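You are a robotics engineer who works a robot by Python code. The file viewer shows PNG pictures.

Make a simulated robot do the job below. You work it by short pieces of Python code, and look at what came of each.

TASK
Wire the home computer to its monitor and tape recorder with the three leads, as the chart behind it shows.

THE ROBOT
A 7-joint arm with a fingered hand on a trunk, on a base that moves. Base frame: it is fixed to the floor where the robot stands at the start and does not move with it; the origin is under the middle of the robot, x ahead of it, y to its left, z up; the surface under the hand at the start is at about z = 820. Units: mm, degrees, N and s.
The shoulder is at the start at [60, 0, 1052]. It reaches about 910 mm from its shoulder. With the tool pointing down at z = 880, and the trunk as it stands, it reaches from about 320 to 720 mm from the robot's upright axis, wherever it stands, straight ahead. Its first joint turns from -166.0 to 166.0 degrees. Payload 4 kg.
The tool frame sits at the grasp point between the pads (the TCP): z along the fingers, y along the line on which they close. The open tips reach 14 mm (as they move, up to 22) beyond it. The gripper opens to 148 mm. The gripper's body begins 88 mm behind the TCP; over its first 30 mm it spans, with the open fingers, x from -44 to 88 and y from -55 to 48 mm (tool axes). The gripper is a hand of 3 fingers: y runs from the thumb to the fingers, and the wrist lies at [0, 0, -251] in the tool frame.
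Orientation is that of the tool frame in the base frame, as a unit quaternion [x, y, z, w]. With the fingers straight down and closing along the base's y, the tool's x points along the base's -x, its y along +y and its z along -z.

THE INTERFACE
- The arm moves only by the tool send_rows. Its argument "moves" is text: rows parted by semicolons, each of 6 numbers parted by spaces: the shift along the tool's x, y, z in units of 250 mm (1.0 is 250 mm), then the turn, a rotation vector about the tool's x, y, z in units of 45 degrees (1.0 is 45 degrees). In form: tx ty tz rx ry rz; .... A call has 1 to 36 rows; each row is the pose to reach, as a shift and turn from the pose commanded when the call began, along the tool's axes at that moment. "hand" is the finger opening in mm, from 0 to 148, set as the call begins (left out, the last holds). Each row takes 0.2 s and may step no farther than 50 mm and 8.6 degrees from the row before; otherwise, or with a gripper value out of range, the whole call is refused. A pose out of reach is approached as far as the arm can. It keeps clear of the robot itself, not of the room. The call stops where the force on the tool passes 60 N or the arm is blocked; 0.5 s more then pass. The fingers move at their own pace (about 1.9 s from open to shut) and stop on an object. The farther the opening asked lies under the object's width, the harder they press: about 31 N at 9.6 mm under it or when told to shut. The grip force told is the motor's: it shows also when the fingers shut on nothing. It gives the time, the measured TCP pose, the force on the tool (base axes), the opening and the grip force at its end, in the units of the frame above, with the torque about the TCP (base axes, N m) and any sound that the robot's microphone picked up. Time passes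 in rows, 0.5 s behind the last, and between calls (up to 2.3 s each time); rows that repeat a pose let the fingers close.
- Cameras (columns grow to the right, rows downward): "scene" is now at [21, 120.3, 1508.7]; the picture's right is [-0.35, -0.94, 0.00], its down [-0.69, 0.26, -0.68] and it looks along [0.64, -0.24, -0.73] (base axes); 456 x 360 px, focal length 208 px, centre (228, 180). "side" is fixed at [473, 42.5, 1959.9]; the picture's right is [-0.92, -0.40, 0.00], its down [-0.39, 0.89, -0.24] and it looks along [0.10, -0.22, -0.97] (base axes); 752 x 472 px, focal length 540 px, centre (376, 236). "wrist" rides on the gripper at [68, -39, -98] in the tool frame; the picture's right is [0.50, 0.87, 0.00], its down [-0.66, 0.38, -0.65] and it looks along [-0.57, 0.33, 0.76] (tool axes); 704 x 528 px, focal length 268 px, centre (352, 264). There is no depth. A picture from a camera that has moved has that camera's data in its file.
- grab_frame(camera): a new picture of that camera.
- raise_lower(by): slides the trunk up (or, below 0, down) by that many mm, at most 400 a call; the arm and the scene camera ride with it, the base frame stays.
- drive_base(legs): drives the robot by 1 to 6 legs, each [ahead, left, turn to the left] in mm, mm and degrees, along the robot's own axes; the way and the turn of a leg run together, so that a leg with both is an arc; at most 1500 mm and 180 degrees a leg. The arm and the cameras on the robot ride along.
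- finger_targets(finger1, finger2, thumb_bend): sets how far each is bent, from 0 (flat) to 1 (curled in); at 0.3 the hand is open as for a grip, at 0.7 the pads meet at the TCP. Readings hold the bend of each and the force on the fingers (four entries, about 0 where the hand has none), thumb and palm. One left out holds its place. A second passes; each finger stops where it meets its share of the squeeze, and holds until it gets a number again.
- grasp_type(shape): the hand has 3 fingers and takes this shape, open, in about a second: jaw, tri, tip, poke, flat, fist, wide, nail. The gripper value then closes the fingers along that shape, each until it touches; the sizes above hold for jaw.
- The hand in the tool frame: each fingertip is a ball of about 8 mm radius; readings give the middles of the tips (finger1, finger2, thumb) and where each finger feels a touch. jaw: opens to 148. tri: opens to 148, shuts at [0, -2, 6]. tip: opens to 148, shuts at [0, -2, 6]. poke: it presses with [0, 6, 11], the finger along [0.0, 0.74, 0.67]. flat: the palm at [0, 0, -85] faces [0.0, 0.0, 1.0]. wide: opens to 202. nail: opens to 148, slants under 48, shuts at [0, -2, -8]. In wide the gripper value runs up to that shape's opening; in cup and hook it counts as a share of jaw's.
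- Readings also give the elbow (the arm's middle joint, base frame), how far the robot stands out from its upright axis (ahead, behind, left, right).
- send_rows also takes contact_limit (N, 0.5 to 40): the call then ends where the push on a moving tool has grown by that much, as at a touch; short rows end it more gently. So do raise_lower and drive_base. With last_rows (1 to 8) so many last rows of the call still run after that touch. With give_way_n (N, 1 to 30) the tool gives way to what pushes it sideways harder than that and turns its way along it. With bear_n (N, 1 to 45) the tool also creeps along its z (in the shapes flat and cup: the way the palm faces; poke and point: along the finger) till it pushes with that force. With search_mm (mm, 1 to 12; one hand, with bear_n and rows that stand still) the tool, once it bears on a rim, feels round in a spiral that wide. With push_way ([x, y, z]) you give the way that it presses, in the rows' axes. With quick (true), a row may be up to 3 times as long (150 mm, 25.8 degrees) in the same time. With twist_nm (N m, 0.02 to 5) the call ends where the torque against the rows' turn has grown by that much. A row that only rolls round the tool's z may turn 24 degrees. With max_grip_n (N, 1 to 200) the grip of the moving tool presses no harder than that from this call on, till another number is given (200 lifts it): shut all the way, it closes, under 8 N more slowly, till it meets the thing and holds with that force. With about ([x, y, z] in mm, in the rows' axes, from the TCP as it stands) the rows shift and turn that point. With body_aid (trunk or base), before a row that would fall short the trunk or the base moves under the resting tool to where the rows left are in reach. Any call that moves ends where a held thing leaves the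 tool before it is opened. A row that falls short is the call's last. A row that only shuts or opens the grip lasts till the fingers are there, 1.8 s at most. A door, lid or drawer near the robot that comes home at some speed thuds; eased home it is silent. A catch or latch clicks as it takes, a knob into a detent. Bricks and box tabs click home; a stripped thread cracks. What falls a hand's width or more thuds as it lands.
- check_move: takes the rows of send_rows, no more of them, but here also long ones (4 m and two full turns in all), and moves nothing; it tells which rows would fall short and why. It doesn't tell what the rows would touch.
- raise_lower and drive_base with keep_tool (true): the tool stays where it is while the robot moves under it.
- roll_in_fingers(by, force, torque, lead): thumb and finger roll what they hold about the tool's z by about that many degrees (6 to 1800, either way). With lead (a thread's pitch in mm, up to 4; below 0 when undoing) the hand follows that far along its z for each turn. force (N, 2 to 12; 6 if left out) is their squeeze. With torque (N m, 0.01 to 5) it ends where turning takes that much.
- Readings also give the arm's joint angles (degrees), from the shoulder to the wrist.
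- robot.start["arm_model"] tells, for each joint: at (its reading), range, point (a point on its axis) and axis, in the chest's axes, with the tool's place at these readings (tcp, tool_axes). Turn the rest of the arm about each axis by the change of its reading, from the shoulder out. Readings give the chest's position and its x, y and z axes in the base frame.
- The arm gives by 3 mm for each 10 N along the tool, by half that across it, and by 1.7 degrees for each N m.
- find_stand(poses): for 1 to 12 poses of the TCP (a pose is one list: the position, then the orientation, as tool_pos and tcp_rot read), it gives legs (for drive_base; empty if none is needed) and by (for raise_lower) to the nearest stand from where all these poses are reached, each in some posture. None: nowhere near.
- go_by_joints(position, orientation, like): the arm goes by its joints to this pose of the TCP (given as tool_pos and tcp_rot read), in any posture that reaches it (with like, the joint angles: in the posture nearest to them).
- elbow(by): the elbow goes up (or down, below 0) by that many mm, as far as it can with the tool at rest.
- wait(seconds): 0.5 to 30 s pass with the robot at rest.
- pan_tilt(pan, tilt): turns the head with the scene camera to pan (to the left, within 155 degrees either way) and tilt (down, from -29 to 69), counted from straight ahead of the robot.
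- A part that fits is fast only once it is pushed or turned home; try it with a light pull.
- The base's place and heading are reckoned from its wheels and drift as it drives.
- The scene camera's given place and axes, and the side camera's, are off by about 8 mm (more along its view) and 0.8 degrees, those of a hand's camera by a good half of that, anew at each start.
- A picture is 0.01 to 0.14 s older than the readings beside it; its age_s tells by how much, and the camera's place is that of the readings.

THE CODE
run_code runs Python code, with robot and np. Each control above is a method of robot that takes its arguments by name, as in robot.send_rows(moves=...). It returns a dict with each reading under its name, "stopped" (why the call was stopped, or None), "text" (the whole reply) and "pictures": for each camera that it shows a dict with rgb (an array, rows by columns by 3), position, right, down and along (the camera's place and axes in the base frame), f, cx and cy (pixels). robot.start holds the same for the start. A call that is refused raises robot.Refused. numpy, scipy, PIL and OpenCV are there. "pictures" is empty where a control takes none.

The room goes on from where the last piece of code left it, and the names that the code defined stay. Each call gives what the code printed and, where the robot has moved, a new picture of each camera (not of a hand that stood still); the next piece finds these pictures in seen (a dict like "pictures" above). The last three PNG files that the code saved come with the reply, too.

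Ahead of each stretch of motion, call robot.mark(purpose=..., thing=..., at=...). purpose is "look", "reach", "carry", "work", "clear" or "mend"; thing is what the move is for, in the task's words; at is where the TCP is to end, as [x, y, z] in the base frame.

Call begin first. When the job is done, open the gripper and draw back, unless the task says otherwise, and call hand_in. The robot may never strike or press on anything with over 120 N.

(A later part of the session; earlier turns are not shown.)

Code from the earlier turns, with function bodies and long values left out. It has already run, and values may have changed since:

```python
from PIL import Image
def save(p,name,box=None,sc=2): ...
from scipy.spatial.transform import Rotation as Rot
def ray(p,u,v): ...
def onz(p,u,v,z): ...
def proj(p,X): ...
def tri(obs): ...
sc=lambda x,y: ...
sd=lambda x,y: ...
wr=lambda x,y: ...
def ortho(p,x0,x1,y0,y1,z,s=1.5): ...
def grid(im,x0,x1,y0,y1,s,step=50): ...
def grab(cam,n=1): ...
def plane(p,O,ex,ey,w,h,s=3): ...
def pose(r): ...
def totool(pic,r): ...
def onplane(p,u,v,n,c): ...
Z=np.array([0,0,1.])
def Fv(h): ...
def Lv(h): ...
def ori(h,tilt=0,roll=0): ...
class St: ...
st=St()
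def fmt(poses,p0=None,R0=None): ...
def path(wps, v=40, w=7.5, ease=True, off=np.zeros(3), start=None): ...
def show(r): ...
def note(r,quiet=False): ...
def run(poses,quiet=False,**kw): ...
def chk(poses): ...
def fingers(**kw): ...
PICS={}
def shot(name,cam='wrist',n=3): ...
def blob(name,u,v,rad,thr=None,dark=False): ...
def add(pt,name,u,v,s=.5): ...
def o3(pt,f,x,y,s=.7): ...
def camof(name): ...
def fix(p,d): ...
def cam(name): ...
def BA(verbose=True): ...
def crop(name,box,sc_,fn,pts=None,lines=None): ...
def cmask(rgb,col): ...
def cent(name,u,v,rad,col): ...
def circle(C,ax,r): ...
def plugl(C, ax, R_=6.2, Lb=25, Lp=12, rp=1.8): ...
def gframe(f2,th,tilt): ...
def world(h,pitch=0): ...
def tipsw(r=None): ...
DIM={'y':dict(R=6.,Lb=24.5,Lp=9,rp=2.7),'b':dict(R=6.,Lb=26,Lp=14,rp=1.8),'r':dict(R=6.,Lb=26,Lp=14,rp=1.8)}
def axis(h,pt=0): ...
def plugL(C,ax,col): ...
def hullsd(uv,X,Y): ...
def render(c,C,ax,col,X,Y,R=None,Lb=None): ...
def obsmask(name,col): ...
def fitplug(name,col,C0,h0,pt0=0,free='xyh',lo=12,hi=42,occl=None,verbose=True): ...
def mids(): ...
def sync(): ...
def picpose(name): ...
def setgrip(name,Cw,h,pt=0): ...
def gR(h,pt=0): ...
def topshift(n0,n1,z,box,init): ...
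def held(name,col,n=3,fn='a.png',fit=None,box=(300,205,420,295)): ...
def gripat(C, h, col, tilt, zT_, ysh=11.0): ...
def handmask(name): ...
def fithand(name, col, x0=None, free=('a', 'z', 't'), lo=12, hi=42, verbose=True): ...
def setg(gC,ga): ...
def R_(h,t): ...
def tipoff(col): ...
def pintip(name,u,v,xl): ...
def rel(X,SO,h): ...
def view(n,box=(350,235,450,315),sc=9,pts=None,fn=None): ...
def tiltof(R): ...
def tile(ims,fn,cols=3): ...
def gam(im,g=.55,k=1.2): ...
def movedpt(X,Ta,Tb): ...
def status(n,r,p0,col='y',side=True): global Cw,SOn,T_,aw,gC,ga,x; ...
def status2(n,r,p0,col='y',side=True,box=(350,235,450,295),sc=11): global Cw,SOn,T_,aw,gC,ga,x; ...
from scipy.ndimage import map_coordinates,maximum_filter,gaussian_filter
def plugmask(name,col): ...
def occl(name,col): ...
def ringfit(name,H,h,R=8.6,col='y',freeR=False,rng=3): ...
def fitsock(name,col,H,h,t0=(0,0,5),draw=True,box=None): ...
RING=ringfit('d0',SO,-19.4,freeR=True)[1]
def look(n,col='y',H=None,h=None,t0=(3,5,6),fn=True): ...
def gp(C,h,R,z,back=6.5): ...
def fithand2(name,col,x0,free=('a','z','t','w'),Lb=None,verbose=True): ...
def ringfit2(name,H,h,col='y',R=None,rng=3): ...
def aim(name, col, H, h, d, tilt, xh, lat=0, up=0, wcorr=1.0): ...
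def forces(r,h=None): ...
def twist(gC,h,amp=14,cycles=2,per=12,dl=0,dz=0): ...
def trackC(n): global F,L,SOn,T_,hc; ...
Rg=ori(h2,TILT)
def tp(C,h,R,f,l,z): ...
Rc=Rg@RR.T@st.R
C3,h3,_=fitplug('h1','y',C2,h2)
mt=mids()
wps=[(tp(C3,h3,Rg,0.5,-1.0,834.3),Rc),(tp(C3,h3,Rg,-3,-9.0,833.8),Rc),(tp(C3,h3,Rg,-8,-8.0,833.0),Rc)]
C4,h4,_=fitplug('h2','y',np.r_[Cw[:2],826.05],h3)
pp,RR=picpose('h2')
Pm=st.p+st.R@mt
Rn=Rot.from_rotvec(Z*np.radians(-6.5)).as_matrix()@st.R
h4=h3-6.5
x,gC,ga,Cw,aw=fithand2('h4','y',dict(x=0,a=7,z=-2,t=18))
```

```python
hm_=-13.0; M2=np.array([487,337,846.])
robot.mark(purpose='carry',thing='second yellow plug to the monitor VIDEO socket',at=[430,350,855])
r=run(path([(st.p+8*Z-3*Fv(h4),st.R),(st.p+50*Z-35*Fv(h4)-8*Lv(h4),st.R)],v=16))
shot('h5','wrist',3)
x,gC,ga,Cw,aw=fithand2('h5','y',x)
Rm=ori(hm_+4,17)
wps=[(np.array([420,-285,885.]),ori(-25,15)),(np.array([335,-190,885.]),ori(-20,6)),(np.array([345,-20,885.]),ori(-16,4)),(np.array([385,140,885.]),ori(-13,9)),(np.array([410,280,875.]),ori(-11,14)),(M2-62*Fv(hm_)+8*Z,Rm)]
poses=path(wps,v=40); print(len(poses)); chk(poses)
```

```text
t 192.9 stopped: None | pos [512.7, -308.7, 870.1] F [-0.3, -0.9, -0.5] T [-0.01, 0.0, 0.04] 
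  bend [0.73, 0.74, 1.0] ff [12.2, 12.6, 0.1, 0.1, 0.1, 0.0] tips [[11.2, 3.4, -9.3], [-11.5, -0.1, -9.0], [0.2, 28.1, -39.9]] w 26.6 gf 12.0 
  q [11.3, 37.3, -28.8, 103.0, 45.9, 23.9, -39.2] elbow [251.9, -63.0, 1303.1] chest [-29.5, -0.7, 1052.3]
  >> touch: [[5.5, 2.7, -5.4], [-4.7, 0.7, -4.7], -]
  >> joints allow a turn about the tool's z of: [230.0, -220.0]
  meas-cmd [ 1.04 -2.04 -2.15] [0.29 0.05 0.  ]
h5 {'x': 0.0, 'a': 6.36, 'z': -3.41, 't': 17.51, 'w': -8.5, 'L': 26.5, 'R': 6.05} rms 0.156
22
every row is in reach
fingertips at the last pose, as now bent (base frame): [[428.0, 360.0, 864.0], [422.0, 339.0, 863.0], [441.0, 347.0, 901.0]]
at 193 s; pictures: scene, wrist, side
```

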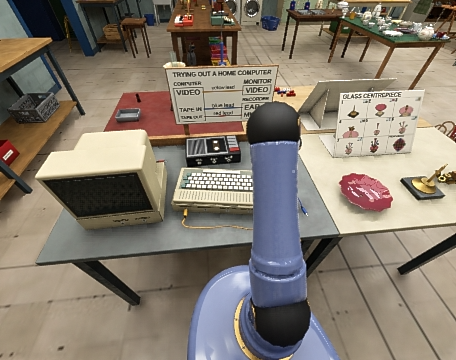

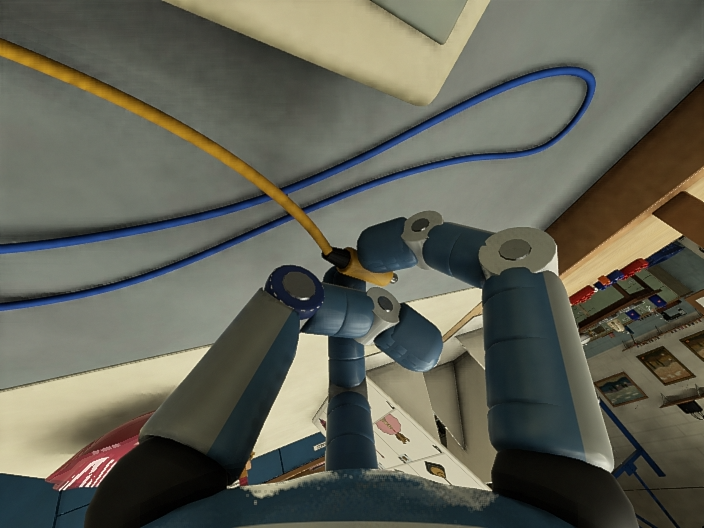

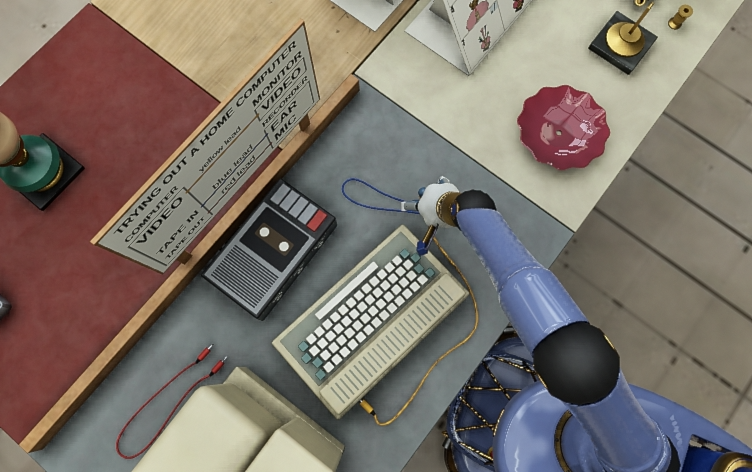

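```python
r=run(poses)
shot('i0','wrist',4); view('i0',box=(330,190,560,400),sc=4)
x,gC,ga,Cw,aw=fithand2('i0','y',dict(x,t=8))
```

```text
t 197.6 stopped: None | pos [426.1, 349.1, 855.3] F [-0.2, -0.6, -0.1] T [-0.01, -0.04, -0.05] 
  bend [0.73, 0.74, 1.0] ff [12.2, 13.6, 0.1, 0.1, 0.0, 0.0] tips [[11.2, 3.4, -9.3], [-11.4, 1.8, -8.9], [0.2, 28.1, -39.9]] w 26.5 gf 13.2 
  q [-70.3, 40.5, -30.3, 98.4, 8.5, 36.1, 50.6] elbow [131.9, 221.2, 1286.9] chest [-30.4, -0.7, 1050.8]
  >> touch: [[4.8, 3.6, -6.2], [-5.2, 1.2, -4.4], -]
  >> joints allow a turn about the tool's z of: [160.0, -270.0]
  meas-cmd [-0.49 -1.85  1.3 ] [-0.04  0.11 -0.03]
i0 {'x': 0.0, 'a': 7.11, 'z': -4.21, 't': 10.83, 'w': -8.31, 'L': 26.5, 'R': 6.05} rms 0.16
at 198 s; pictures: scene, wrist, side, i0c.png
```

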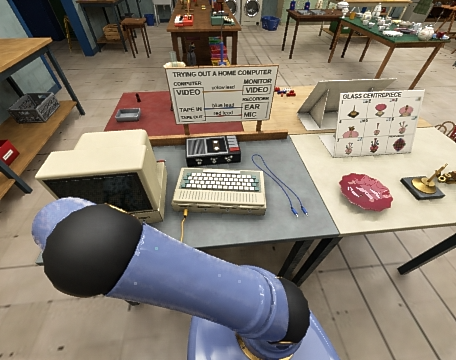

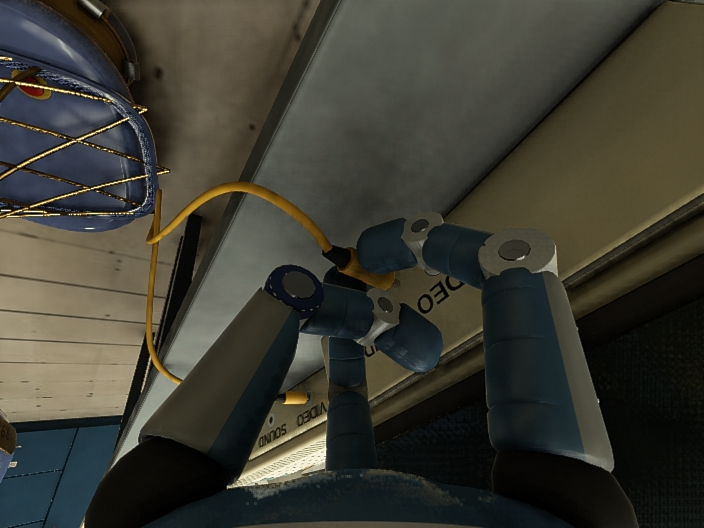

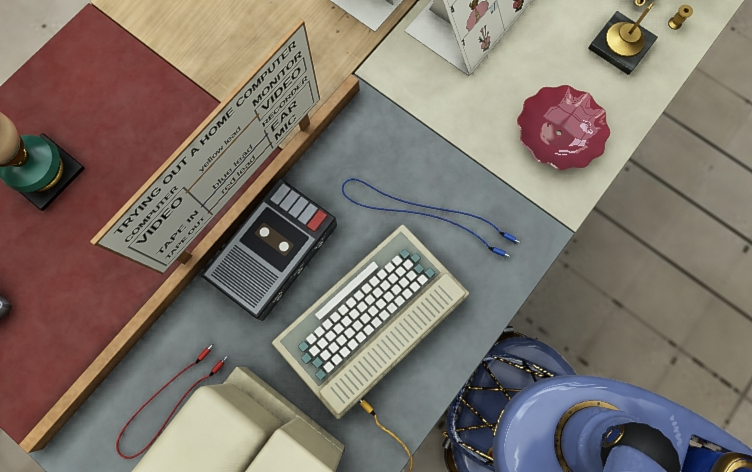

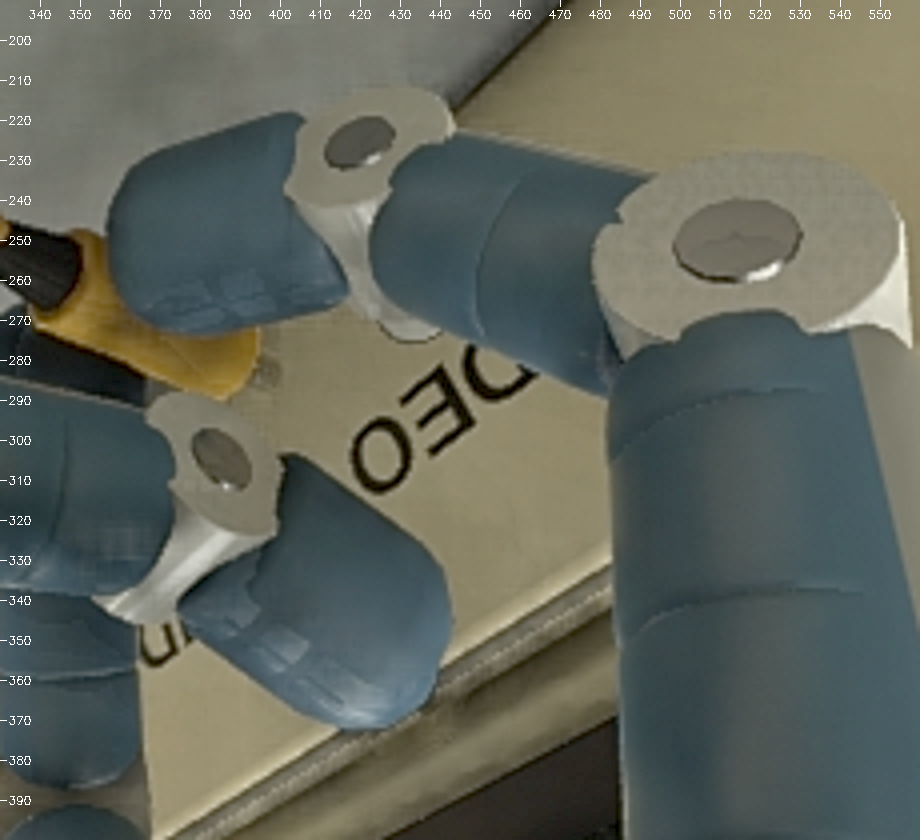

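```python
c=cam('i0'); g=np.log(PICS['i0']['rgb'].astype(float).mean(2)+5)
def edgepts(name,a,b,n=12,w=4,mode='min'):
    g=gaussian_filter(np.log(PICS[name]['rgb'].astype(float).mean(2)+5),.6); a=np.array(a,float); b=np.array(b,float); d=(b-a)/np.linalg.norm(b-a); nn=np.array([-d[1],d[0]]); out=[]
    s=np.arange(-w,w+.01,.1)
    for t in np.linspace(0,1,n):
        P=a+t*(b-a); I=np.mean([map_coordinates(g,((P+k*d)[None]+s[:,None]*nn-.5).T[::-1],order=3) for k in (-2,0,2)],0)
        k=np.argmin(I) if mode=='min' else np.argmax(abs(np.gradient(I))); out.append(P+s[k]*nn)
    return np.array(out)
E=edgepts('i0',(450,210),(640,22)); X=np.array([onz(c,u,v,820) for u,v in E]); print(X)
k=np.polyfit(X[:,1],X[:,0],1); hm_=-np.degrees(np.arctan(k[0])); print(hm_)
Pm=X.mean(0); o_,d_=ray(c,434,262); Hm=o_+d_*((Pm-o_)@Fv(hm_))/(d_@Fv(hm_)); print(Hm)
Hn,_,q=ringfit2('i0',Hm,hm_); print(Hn,q)
# the same for the computer, to see the bias of this method
E=edgepts('f1',(325,255),(405,130)); X=np.array([onz(cam('f1'),u,v,820) for u,v in E]); print([round(float((p_-np.array([470,106.9,842.3]))@Fv(-22.8)),1) for p_ in X])
view('i0',box=(380,220,480,320),sc=8,pts=[Hn])
```

```text
[[499.23 363.3  820.  ]
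 [502.41 376.98 820.  ]
 [505.34 389.52 820.  ]
 [508.03 401.07 820.  ]
 [510.59 411.72 820.  ]
 [512.82 421.62 820.  ]
 [514.95 430.8  820.  ]
 [516.95 439.36 820.  ]
 [518.81 447.34 820.  ]
 [520.55 454.82 820.  ]
 [522.18 461.83 820.  ]
 [523.72 468.42 820.  ]]
-13.112053595528224
[492.98 336.46 840.54]
[493.23 336.68 840.65] 1.7188382593439893
[2.1, 1.8, 1.9, 1.8, 1.6, 4.2, 2.1, 2.1, 2.0, 2.1, 2.1, 2.1]
at 198 s; pictures: i0c.png
```

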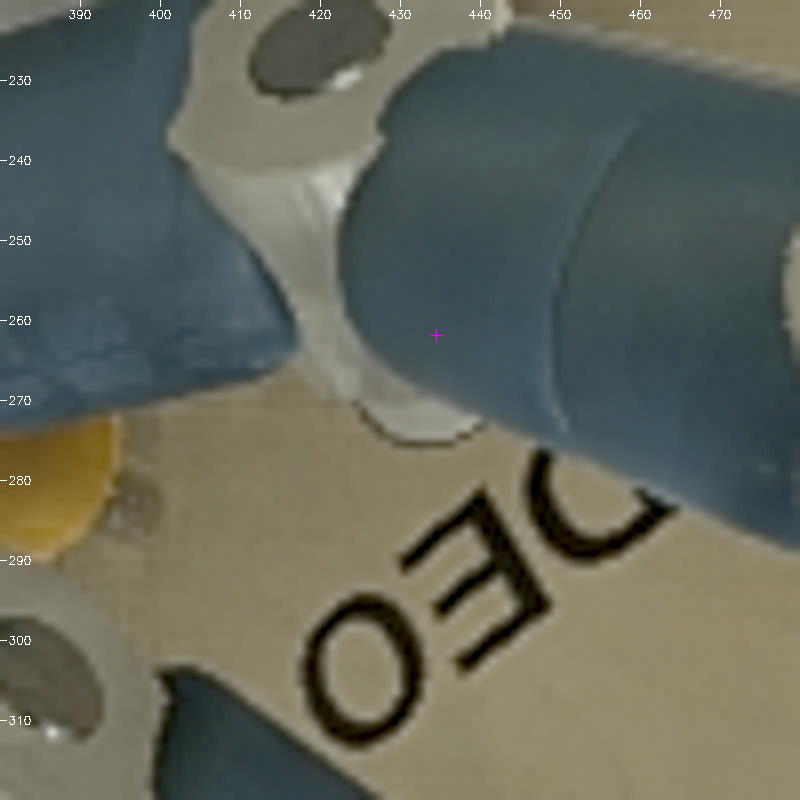

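```python
pp,RR=picpose('i0'); c0=cam('i0'); ct=dict(c0); ct['position']=RR.T@(c0['position']-pp)
for k in ['right','down','along']: ct[k]=RR.T@c0[k]
n_=np.array([.5,-.866,0]); e_=np.array([.866,.5,0])
for nm,(u,v),w,dpx in [('distal',(420,226),11.5,38),('middle',(515,250),11.5,78)]:
    for ww in (w-2,w,w+2):
        X=onplane(ct,u,v,n_,ww); dist=(X-ct['position'])@ct['along']; print(nm,ww,X,'rho',round(X@e_,1),'bracket dia',round(dpx*dist/268,1))
def clear(tilt,yaw=0):
    # forward reach of hand parts beyond the TCP, hand turned by yaw against the face's normal
    R=ori(yaw,tilt); out={}
    for nm,P,r_ in [('thumb',(0,28.5,-39.5),8.5),('k1',(28,14,-19),11),('k2',(-28,14,-19),11),('m1',(50,28,-45),12),('m2',(-50,28,-45),12)]:
        out[nm]=round(float((R@np.array(P,float))[0]+r_),1)
    return out
for t in (15,20,25,30,35): print(t,clear(t),clear(t,9))
```

```text
distal 9.5 [ 34.05   8.69 -11.94] rho 33.8 bracket dia 14.2
distal 11.5 [ 35.19   7.04 -14.8 ] rho 34.0 bracket dia 13.7
distal 13.5 [ 36.34   5.39 -17.65] rho 34.2 bracket dia 13.2
middle 9.5 [ 52.34  19.25 -40.22] rho 54.9 bracket dia 20.9
middle 11.5 [ 52.87  17.25 -42.13] rho 54.4 bracket dia 20.2
middle 13.5 [ 53.41  15.25 -44.04] rho 53.9 bracket dia 19.5
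15 {'thumb': 25.8, 'k1': 19.6, 'k2': 19.6, 'm1': 27.4, 'm2': 27.4} {'thumb': 25.6, 'k1': 15.1, 'k2': 23.9, 'm1': 19.4, 'm2': 35.0}
20 {'thumb': 21.8, 'k1': 17.7, 'k2': 17.7, 'm1': 22.9, 'm2': 22.9} {'thumb': 21.6, 'k1': 13.2, 'k2': 22.0, 'm1': 15.0, 'm2': 30.6}
25 {'thumb': 17.6, 'k1': 15.7, 'k2': 15.7, 'm1': 18.4, 'm2': 18.4} {'thumb': 17.5, 'k1': 11.2, 'k2': 20.0, 'm1': 10.5, 'm2': 26.1}
30 {'thumb': 13.4, 'k1': 13.6, 'k2': 13.6, 'm1': 13.7, 'm2': 13.7} {'thumb': 13.4, 'k1': 9.2, 'k2': 18.0, 'm1': 5.9, 'm2': 21.5}
35 {'thumb': 9.2, 'k1': 11.6, 'k2': 11.6, 'm1': 9.1, 'm2': 9.1} {'thumb': 9.2, 'k1': 7.2, 'k2': 15.9, 'm1': 1.3, 'm2': 17.0}
at 198 s; pictures: none, as the robot has not moved
```

```python
hm_=-13.1; Hm=np.array([491.3,338.3,842.0]); Fm,Lm=Fv(hm_),Lv(hm_)
x,tgt,Rn,tip=aim('i0','y',Hm,hm_,10,23,x,wcorr=-5.5,up=-1)
print(tiltof(Rn))
robot.mark(purpose='carry',thing='second yellow plug to the monitor VIDEO socket',at=[float(t) for t in tgt])
r=run(path([(tgt,Rn)],v=12))
shot('i1','wrist',4); Hn,_,q=ringfit2('i1',Hm,hm_); print(rel(Hn,Hm,hm_),q)
x,tgt,Rn,tip=aim('i1','y',Hn,hm_,0,23,x,wcorr=-5.5)
pp,RR=picpose('i1'); view('i1',box=(350,235,470,325),sc=8,pts=[Hn,pp+RR@tip])
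```

```text
i0 {'x': 0.0, 'a': 7.11, 'z': -4.21, 't': 10.83, 'w': -8.31, 'L': 26.5, 'R': 6.05} rms 0.16
 tip rel hole [-39.    -5.83  22.55] yaw -4.4 pitch 6.1
(np.float64(22.997336556091827), np.float64(-10.184131871631585), np.float64(0.08300996716058792))
t 199.3 stopped: None | pos [456.1, 348.4, 829.1] F [-0.7, -0.1, 1.3] T [0.04, 0.01, -0.07] 
  bend [0.73, 0.74, 1.0] ff [12.2, 13.7, 0.1, 0.1, 0.0, 0.0] tips [[11.2, 3.4, -9.3], [-11.4, 1.8, -8.9], [0.2, 28.1, -39.9]] w 26.5 gf 12.9 
  q [-71.3, 46.6, -32.8, 97.0, 7.6, 29.4, 53.9] elbow [133.1, 243.5, 1258.3] chest [-30.5, -0.8, 1050.8]
  >> touch: [[5.1, 3.1, -5.1], [-5.0, 0.7, -4.9], -]
  >> joints allow a turn about the tool's z of: [160.0, -280.0]
  meas-cmd [-1.24 -2.01  1.46] [0.25 0.14 0.03]
[-0.41 -0.61 -0.09] 21.731798945803167
i1 {'x': 0.0, 'a': 7.23, 'z': -4.08, 't': 12.44, 'w': -8.89, 'L': 26.5, 'R': 6.05} rms 0.23
 tip rel hole [-9.83  1.13 -2.87] yaw -6.1 pitch 10.3
at 200 s; pictures: scene, wrist, side, i1c.png
```

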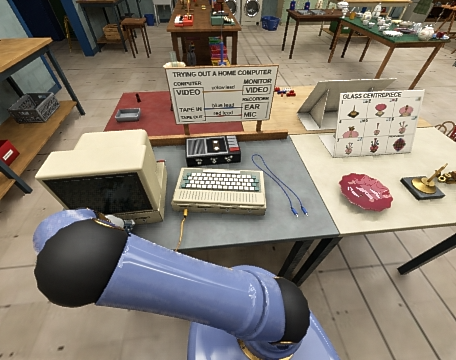

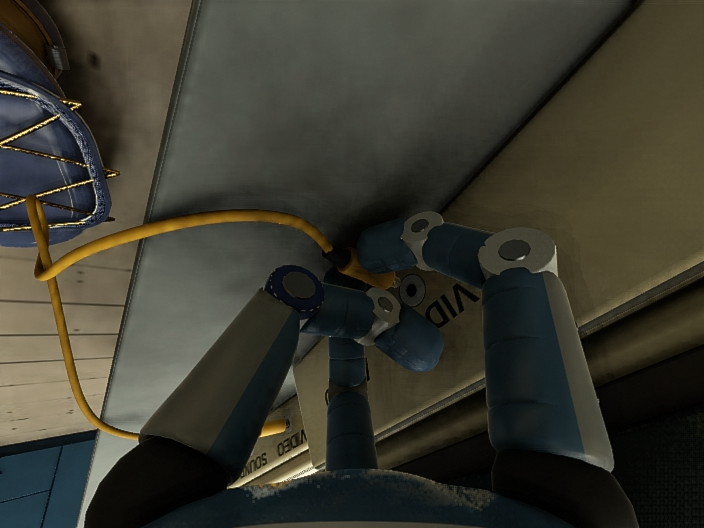

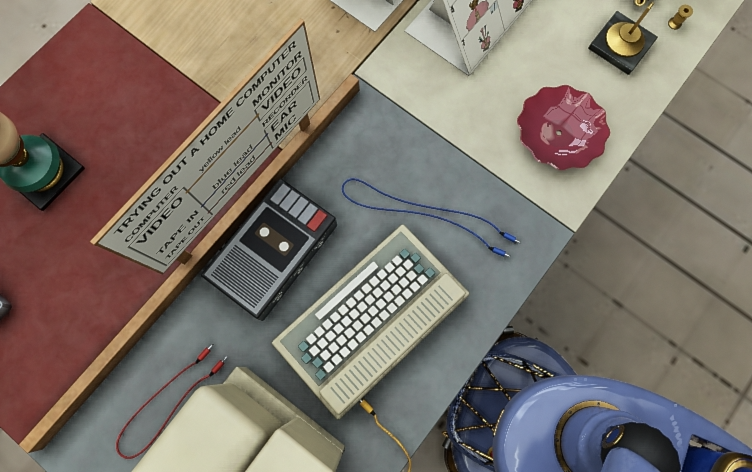

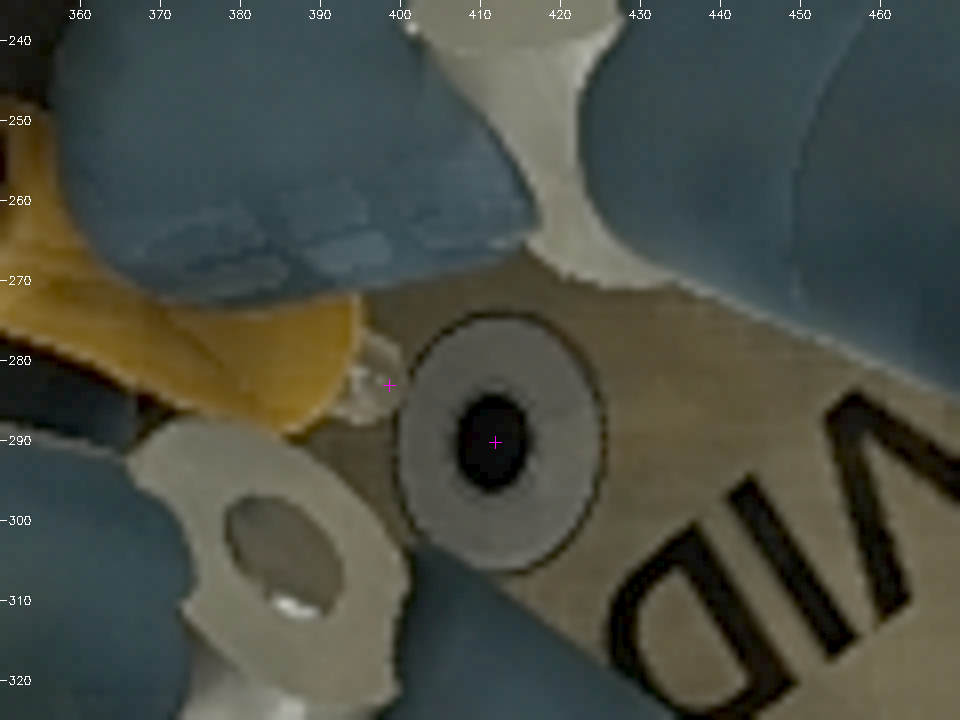

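```python
Hm=Hn.copy(); p0=pose(st.r)[0]
A=st.p+8.0*Fm-1.0*Lm+2.3*Z
robot.mark(purpose='work',thing='second yellow plug into the monitor VIDEO socket',at=[float(t) for t in A+10*Fm+4*Z])
poses=path([(A,st.R),(A+6.5*Fm+0.8*Z-0.5*Lm,st.R)],v=2.2,ease=False); poses+=[poses[-1]]*2
r=run(poses,contact_limit=5); forces(r,hm_); print(rel(pose(r)[0],p0,hm_))
o=look('i2',H=Hm,h=hm_,t0=(-6,10,6))
```

```text
t 201.7 stopped: stopped in row 8: the force on the tool changed by as much as was asked; the commanded pose now lies on the row's line, as far along as the tool got | pos [467.2, 345.5, 831.3] F [-2.4, 1.0, 0.8] T [-0.01, -0.03, -0.01] 
  bend [0.74, 0.75, 1.0] ff [13.7, 14.7, 0.0, 0.1, 0.1, 0.1] tips [[11.4, 0.9, -8.8], [-10.5, -1.6, -10.4], [0.2, 28.1, -39.9]] w 27.4 gf 14.1 
  q [-69.6, 46.8, -32.4, 95.6, 7.5, 29.9, 52.9] elbow [140.9, 244.0, 1259.2] chest [-30.6, -0.8, 1050.9]
  >> touch: [[6.1, 1.3, -7.3], [-4.9, -0.1, -5.5], -]
  >> joints allow a turn about the tool's z of: [160.0, -270.0]
  >> stopped in row 8: the force on the tool changed by as much as was asked; the commanded pose now lies on the row's line, as far along as the tool got
  meas-cmd [0. 0. 0.] [0. 0. 0.]
 F [-2.56  0.43  0.8 ] mean [0. 0. 0.]
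[11.47 -0.31  2.2 ]
i2 yaw -3.3 pitch 16.9 gap 6.6 ecc 0.2 -0.2 rms 0.193
 ring q 8.6 ring shift [ 0.2   1.02 -0.74] | centre in tool [-1.79  6.69 -2.12] axis [-0.1   0.99  0.1 ] hole in tool [-4.02 26.37 -0.3 ] tips [ 0.45 -0.35 -9.6 ]
at 202 s; pictures: scene, wrist, side, i2f.png
```

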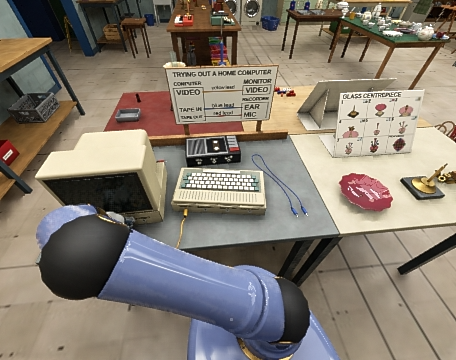

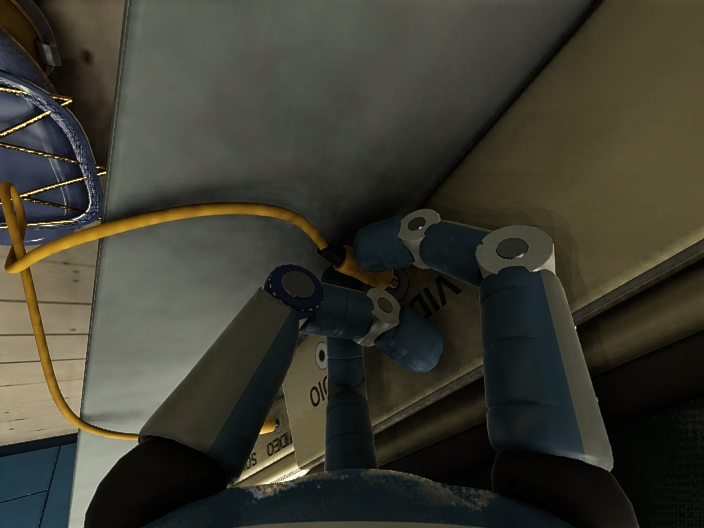

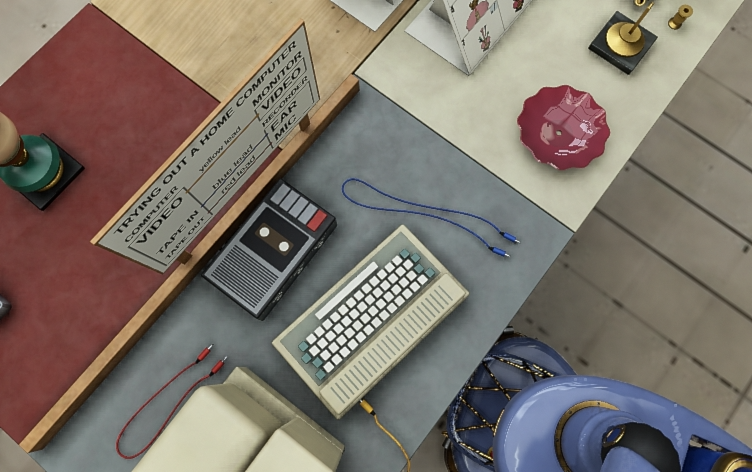

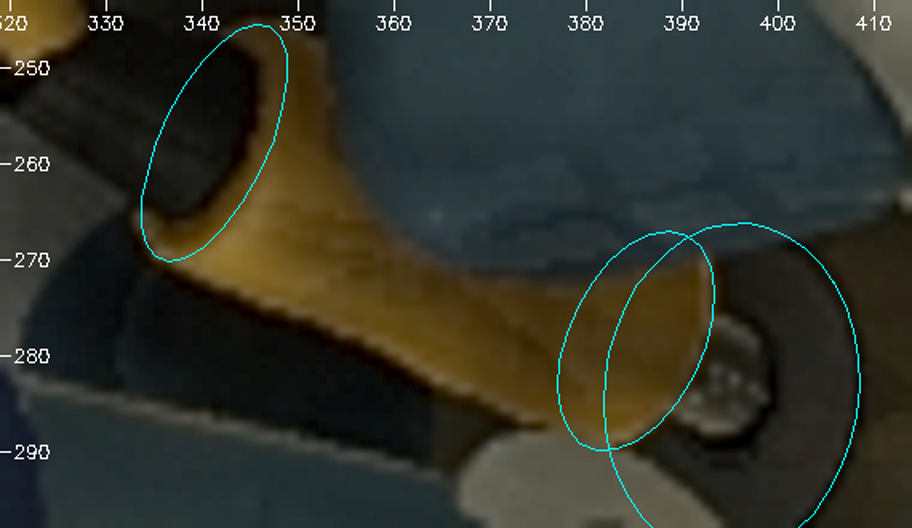

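```python
def look2(n,H,h,col='y',xp=0.,again=True,fn=True,R=None):
    global x
    if again: shot(n,'wrist',4)
    Hn,_,q=ringfit(n,H,h,R or RING,col); pp,RR=picpose(n); ty=np.mean(np.array(PICS[n]['r']['fingertips'])[:2,1])
    xx=dict(x)
    for it in range(2):
        xx['x']=xp+(xx['a']-ty)*np.sin(np.radians(xx['w'])); xx,gC,ga,Cw,aw=fithand2(n,col,xx,verbose=False)
    x=xx; o_=cam(n)['position']; d_=(Hn-o_)/np.linalg.norm(Hn-o_); fr=Cw+aw*DIM[col]['Lb']/2
    s=np.linalg.lstsq(np.stack([aw,-d_],1),o_-fr,rcond=None)[0]; Hq=o_+d_*s[1]; miss=Hq-(fr+aw*s[0])
    yaw=np.degrees(np.arctan2(aw[1],aw[0]))-h; yaw=(yaw+180)%360-180; pitch=np.degrees(np.arcsin(aw[2]))
    print(n,'yaw %.1f pitch %.1f gap %.1f'%(yaw,pitch,s[0]),'miss',rel(miss,np.zeros(3),h),'| in hand a %.1f z %.1f lean %.1f w %.1f'%(xx['a'],xx['z'],xx['t'],xx['w']),'| hole',Hq,'vs',rel(Hq,H,h),'q %.1f'%q,'face ahead of TCP %.1f'%((Hq-pp)@Fv(h)),'tilt',np.round(tiltof(RR),1))
    if fn:
        u=proj(cam(n),Cw).astype(int)
        im=gam(crop(n,(u[0]-45,u[1]-25,u[0]+55,u[1]+35),9,None,lines=plugL(Cw,aw,col)[:2]+[[Hn+(R or RING)*(np.cos(a)*Lv(h)+np.sin(a)*Z) for a in np.linspace(0,6.3,40)]]),.6,1.2); Image.fromarray(im).save(n+'f.png')
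    return dict(yaw=yaw,pitch=pitch,gap=s[0],gC=gC,ga=ga,H=Hq,gH=RR.T@(Hq-pp),ty=ty)
def level(o,h,tilt,head=0,dp=0,dy=0):
    # pose that puts the pinch on the socket's axis
    gP=o['gC']-o['ga']*(o['gC'][1]-o['ty'])/o['ga'][1]; lev=np.linalg.norm(o['gH']-gP)
    P=st.p+st.R@gP+lev*(np.sin(np.radians(o['pitch']-dp))*Z+np.sin(np.radians(o['yaw']-dy))*Lv(h))
    Rm_=pose(st.r)[1]; return P,ori(h+head,tilt)@Rm_.T@st.R,gP
x.update(t=8); o=look2('i2',Hm,hm_,again=False,fn=False)
P,Rn,gP=level(o,hm_,27); p0=pose(st.r)[0]
poses=path([(P,Rn)],v=0.5,off=gP,ease=False); poses+=[poses[-1]]*3; print(len(poses))
r=run(poses,bear_n=4.5,push_way=[float(t) for t in st.R.T@Fm]); forces(r,hm_); print(rel(pose(r)[0],p0,hm_))
x.update(t=22,w=-2); o=look2('i3',Hm,hm_)
```

```text
i2 yaw -4.0 pitch 15.5 gap 6.9 miss [-0.1  -0.41  0.26] | in hand a 5.9 z -3.4 lean 7.3 w -6.5 | hole [490.45 339.51 841.72] vs [-0.69  1.6  -0.19] q 8.6 face ahead of TCP 23.4 tilt [ 23.  -10.4   0.4]
18
t 205.6 stopped: None | pos [468.5, 342.6, 838.4] F [-4.1, 1.8, -2.6] T [-0.01, 0.04, 0.01] 
  bend [0.74, 0.75, 1.0] ff [14.0, 14.8, 0.0, 0.0, 0.0, 0.1] tips [[11.9, 0.3, -8.8], [-10.5, -1.6, -10.4], [0.2, 28.1, -39.9]] w 28.3 gf 14.2 
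  q [-74.7, 48.2, -37.4, 96.5, 6.3, 29.4, 58.4] elbow [125.9, 254.2, 1253.3] chest [-30.6, -0.6, 1050.8]
  >> mean force: [-3.16, 1.46, -2.47]
  >> touch: [[6.4, 0.0, -5.8], [-4.2, -1.2, -6.1], -]
  >> joints allow a turn about the tool's z of: [150.0, -280.0]
  meas-cmd [0. 0. 0.] [0. 0. 0.]
 F [-4.4   0.82 -2.6 ] mean [-3.41  0.71 -2.47]
[ 1.92 -2.53  7.1 ]
i3 yaw -0.1 pitch 3.7 gap 5.7 miss [ 0.01  0.17 -0.16] | in hand a 4.8 z -2.3 lean 23.1 w -0.4 | hole [490.6  337.59 842.46] vs [-0.12 -0.24  0.55] q 10.2 face ahead of TCP 22.1 tilt [ 26.8 -12.7  -0.2]
at 206 s; pictures: scene, wrist, side, i3f.png
```

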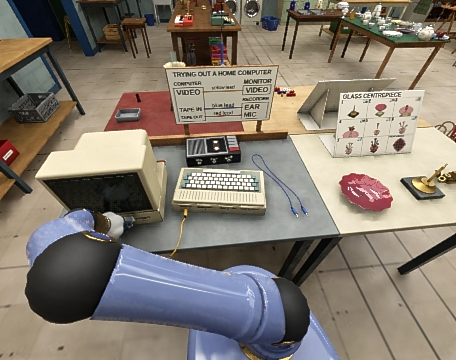

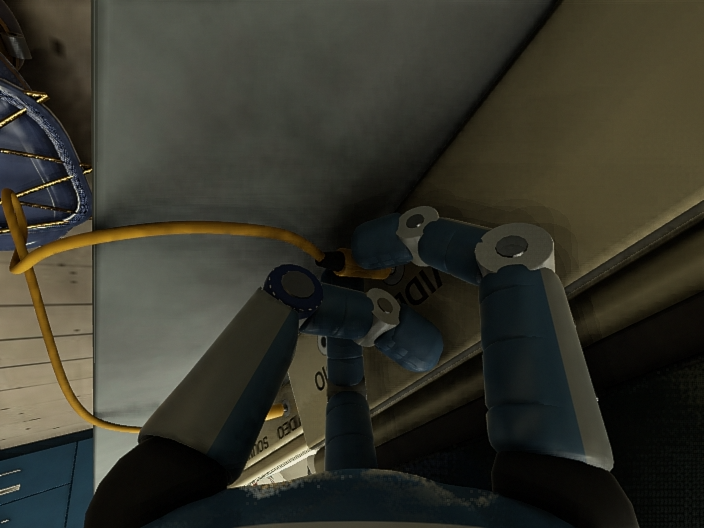

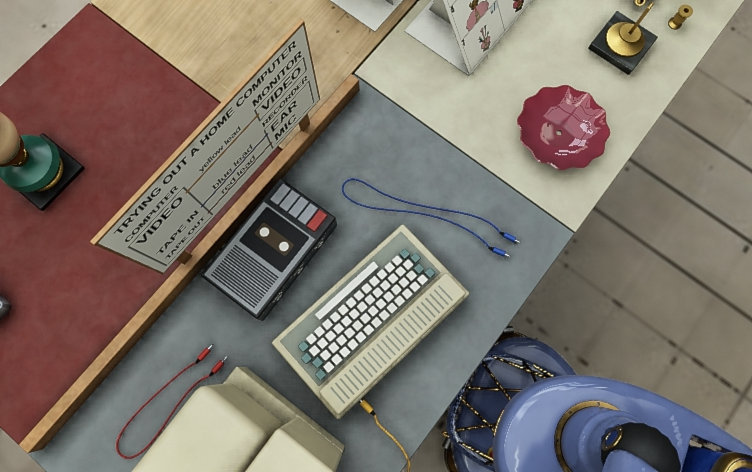

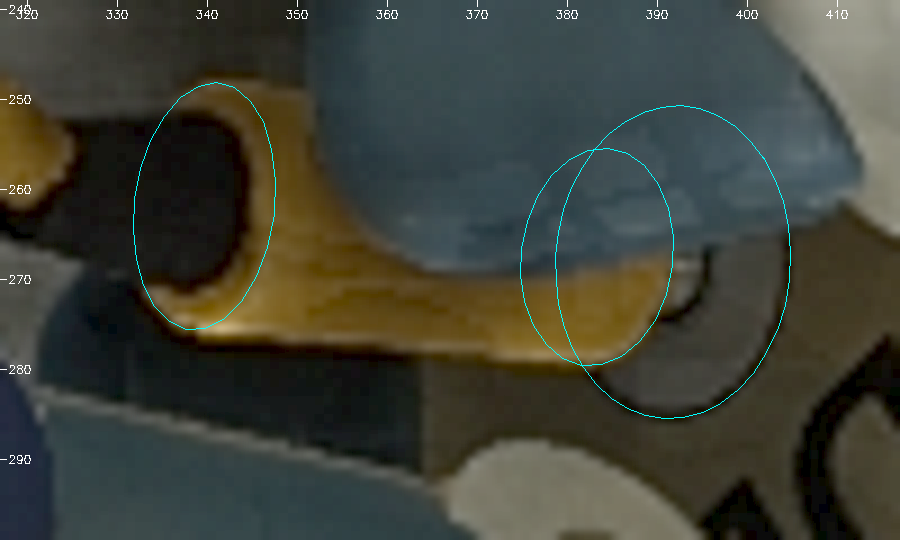

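```python
shot('i3s','side',3); p0=pose(st.r)[0]
poses=path([(st.p+4.5*Fm+0.8*Z+0.3*Lm,st.R)],v=1.2,ease=False); poses+=[poses[-1]]*2
r=run(poses); forces(r,hm_); print(rel(pose(r)[0],p0,hm_))
o=look2('i4',Hm,hm_)
```

```text
t 207.0 stopped: None | pos [472.4, 344.7, 838.6] F [-8.3, 2.4, -2.1] T [0.01, -0.01, 0.02] 
  bend [0.74, 0.75, 1.0] ff [13.7, 14.9, 0.0, 0.1, 0.1, 0.0] tips [[11.3, -1.6, -10.1], [-10.7, -2.3, -10.3], [0.2, 28.1, -39.9]] w 28.4 gf 13.9 
  q [-74.2, 48.4, -37.2, 95.8, 6.3, 29.6, 58.2] elbow [121.4, 255.0, 1252.0] chest [-31.0, -1.3, 1050.8]
  >> mean force: [-7.99, 1.67, -2.72]
  >> touch: [[5.8, -0.9, -5.5], [-3.9, -2.4, -6.0], -]
  >> joints allow a turn about the tool's z of: [150.0, -280.0]
  meas-cmd [-0.55  2.83 -0.6 ] [-0.14 -0.   -0.12]
 F [-8.63  0.46 -2.1 ] mean [-8.16 -0.18 -2.72]
[3.32 2.93 0.2 ]
i4 yaw -1.5 pitch 2.2 gap 4.4 miss [ 0.01  0.12 -0.12] | in hand a 2.9 z -3.3 lean 24.7 w -1.7 | hole [490.42 339.08 842.49] vs [-0.63  1.18  0.58] q 10.1 face ahead of TCP 18.7 tilt [ 26.8 -12.8  -0.1]
at 207 s; pictures: scene, wrist, side, i4f.png
```

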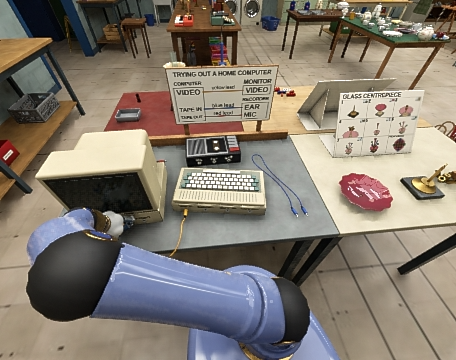

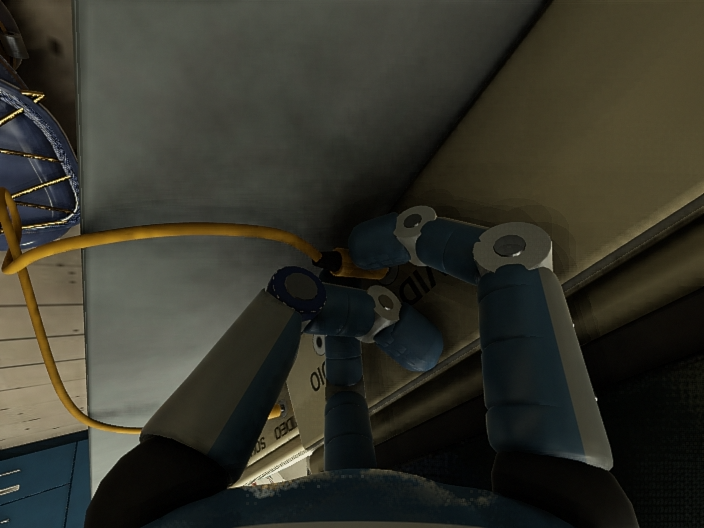

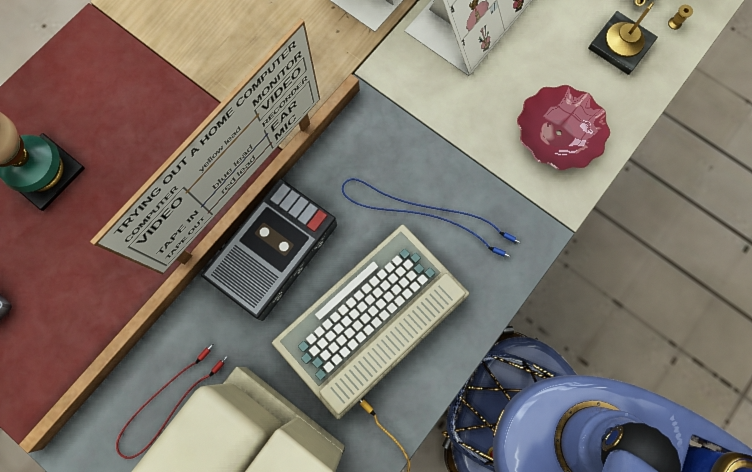

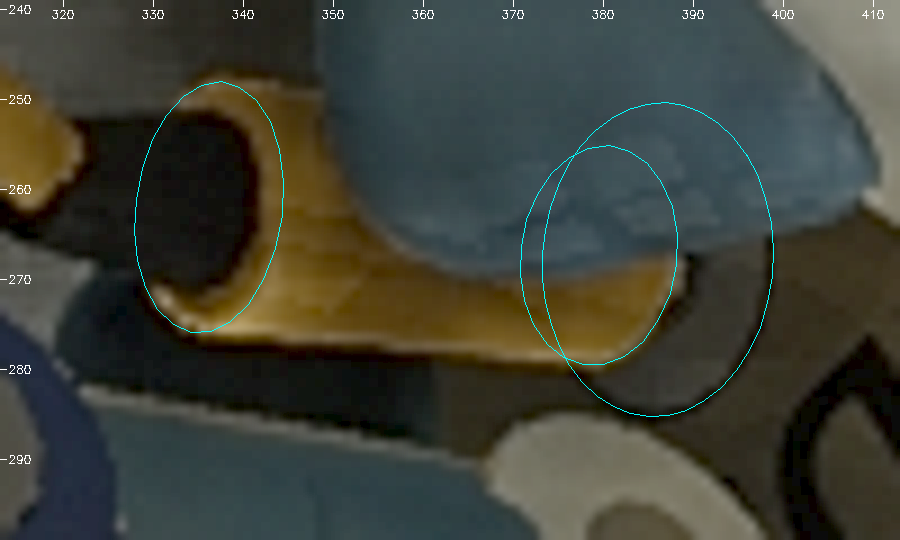

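```python
p0=pose(st.r)[0]
P,Rn,gP=level(o,hm_,31,dp=1.5,dy=-1)
poses=path([(P+4.5*Fm,Rn)],v=1.0,w=1.0,off=gP,ease=False); poses+=[poses[-1]]*2
r=run(poses); forces(r,hm_); print(rel(pose(r)[0],p0,hm_))
x.update(t=29); o=look2('i5',Hm,hm_)
```

```text
t 208.6 stopped: None | pos [475.5, 342.4, 839.5] F [-9.1, 2.7, -1.9] T [-0.02, 0.03, -0.02] 
  bend [0.75, 0.75, 1.0] ff [15.1, 15.2, 0.1, 0.0, 0.0, 0.0] tips [[11.9, -3.5, -10.1], [-10.8, -2.4, -10.4], [0.2, 28.1, -39.9]] w 29.2 gf 15.5 
  q [-78.4, 49.9, -41.1, 97.9, 5.0, 26.1, 61.7] elbow [109.0, 263.2, 1246.4] chest [-31.1, -1.2, 1050.8]
  >> mean force: [-9.05, 2.31, -2.89]
  >> touch: [[5.7, -2.7, -7.8], [-4.3, -3.4, -6.8], -]
  >> joints allow a turn about the tool's z of: [150.0, -280.0]
  meas-cmd [-2.07  1.8  -0.29] [ 0.14 -0.15  0.07]
 F [-9.48  0.57 -1.9 ] mean [-9.34  0.2  -2.89]
[ 3.54 -1.54  0.9 ]
i5 yaw -0.6 pitch -1.8 gap 3.2 miss [-0.    0.07 -0.09] | in hand a 1.1 z -4.3 lean 33.0 w -0.7 | hole [488.9  338.71 842.08] vs [-2.02  0.47  0.17] q 8.2 face ahead of TCP 15.2 tilt [ 31.2 -13.1   0.2]
at 209 s; pictures: scene, wrist, side, i5f.png
```

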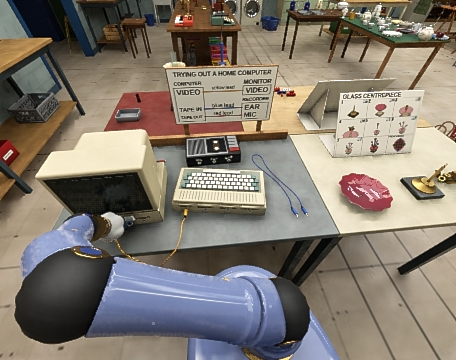

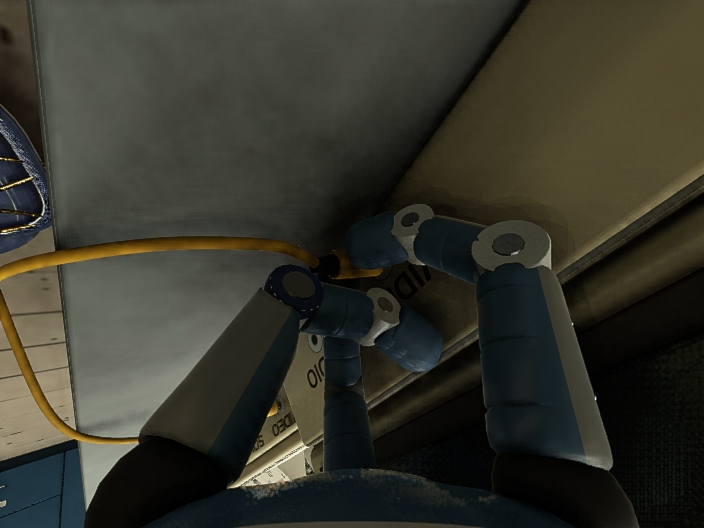

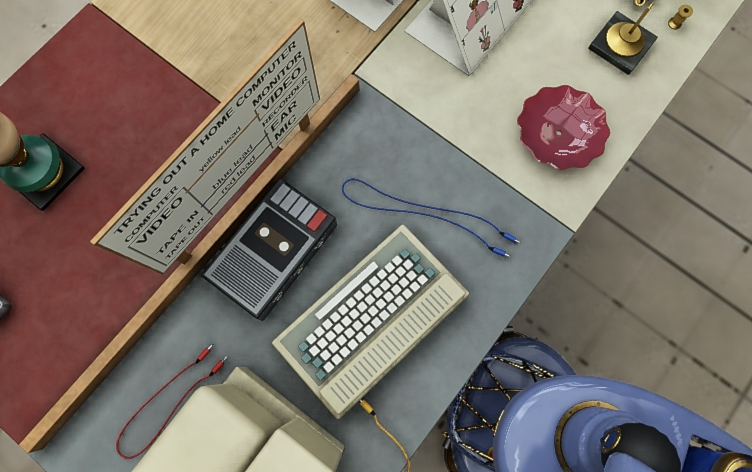

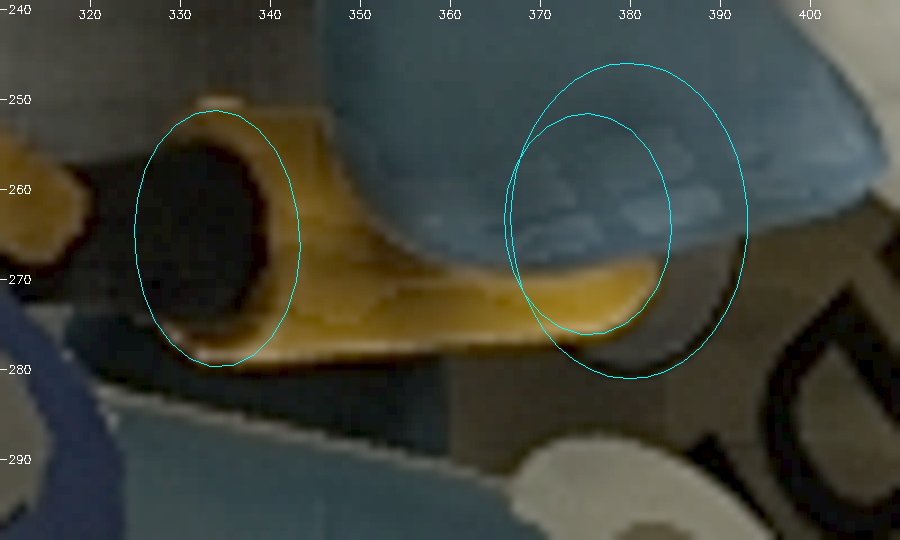

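```python
p0=pose(st.r)[0]
P,Rn,gP=level(o,hm_,35,dp=1.5,dy=-0.5)
poses=path([(P+5*Fm,Rn)],v=1.0,w=1.0,off=gP,ease=False); poses+=[poses[-1]]*2
r=run(poses); forces(r,hm_); print(rel(pose(r)[0],p0,hm_))
x.update(t=34); o=look2('i6',Hm,hm_)
```

```text
t 210.4 stopped: None | pos [480.6, 341.2, 838.2] F [-11.2, 1.5, -1.7] T [0.03, -0.02, 0.05] 
  bend [0.75, 0.75, 0.99] ff [14.8, 16.5, 0.0, 0.0, 0.0, 0.0] tips [[11.3, -3.3, -11.5], [-10.4, -2.8, -11.4], [0.5, 25.0, -42.2]] w 28.0 gf 15.6 
  q [-81.7, 52.7, -44.6, 98.3, 4.1, 24.2, 64.7] elbow [96.6, 276.0, 1236.8] chest [-31.3, -1.4, 1050.8]
  >> mean force: [-11.46, 1.27, -1.04]
  >> touch: [[6.4, -2.8, -8.1], [-4.5, -3.4, -8.0], -]
  >> joints allow a turn about the tool's z of: [150.0, -290.0]
  >> heard: snap
  meas-cmd [-2.1   1.87 -0.8 ] [-0.17 -0.08  0.14]
 F [-11.25  -1.08  -1.7 ] mean [-11.45  -1.36  -1.04]
[ 5.24 -0.01 -1.3 ]
i6 yaw -0.7 pitch 0.6 gap -0.5 miss [-0.   -0.02  0.03] | in hand a 0.4 z -5.4 lean 34.4 w -0.7 | hole [490.11 338.57 843.41] vs [-0.81  0.6   1.5 ] q 8.2 face ahead of TCP 9.9 tilt [ 35.  -12.8  -0.4]
at 210 s; pictures: scene, wrist, side, i6f.png
```

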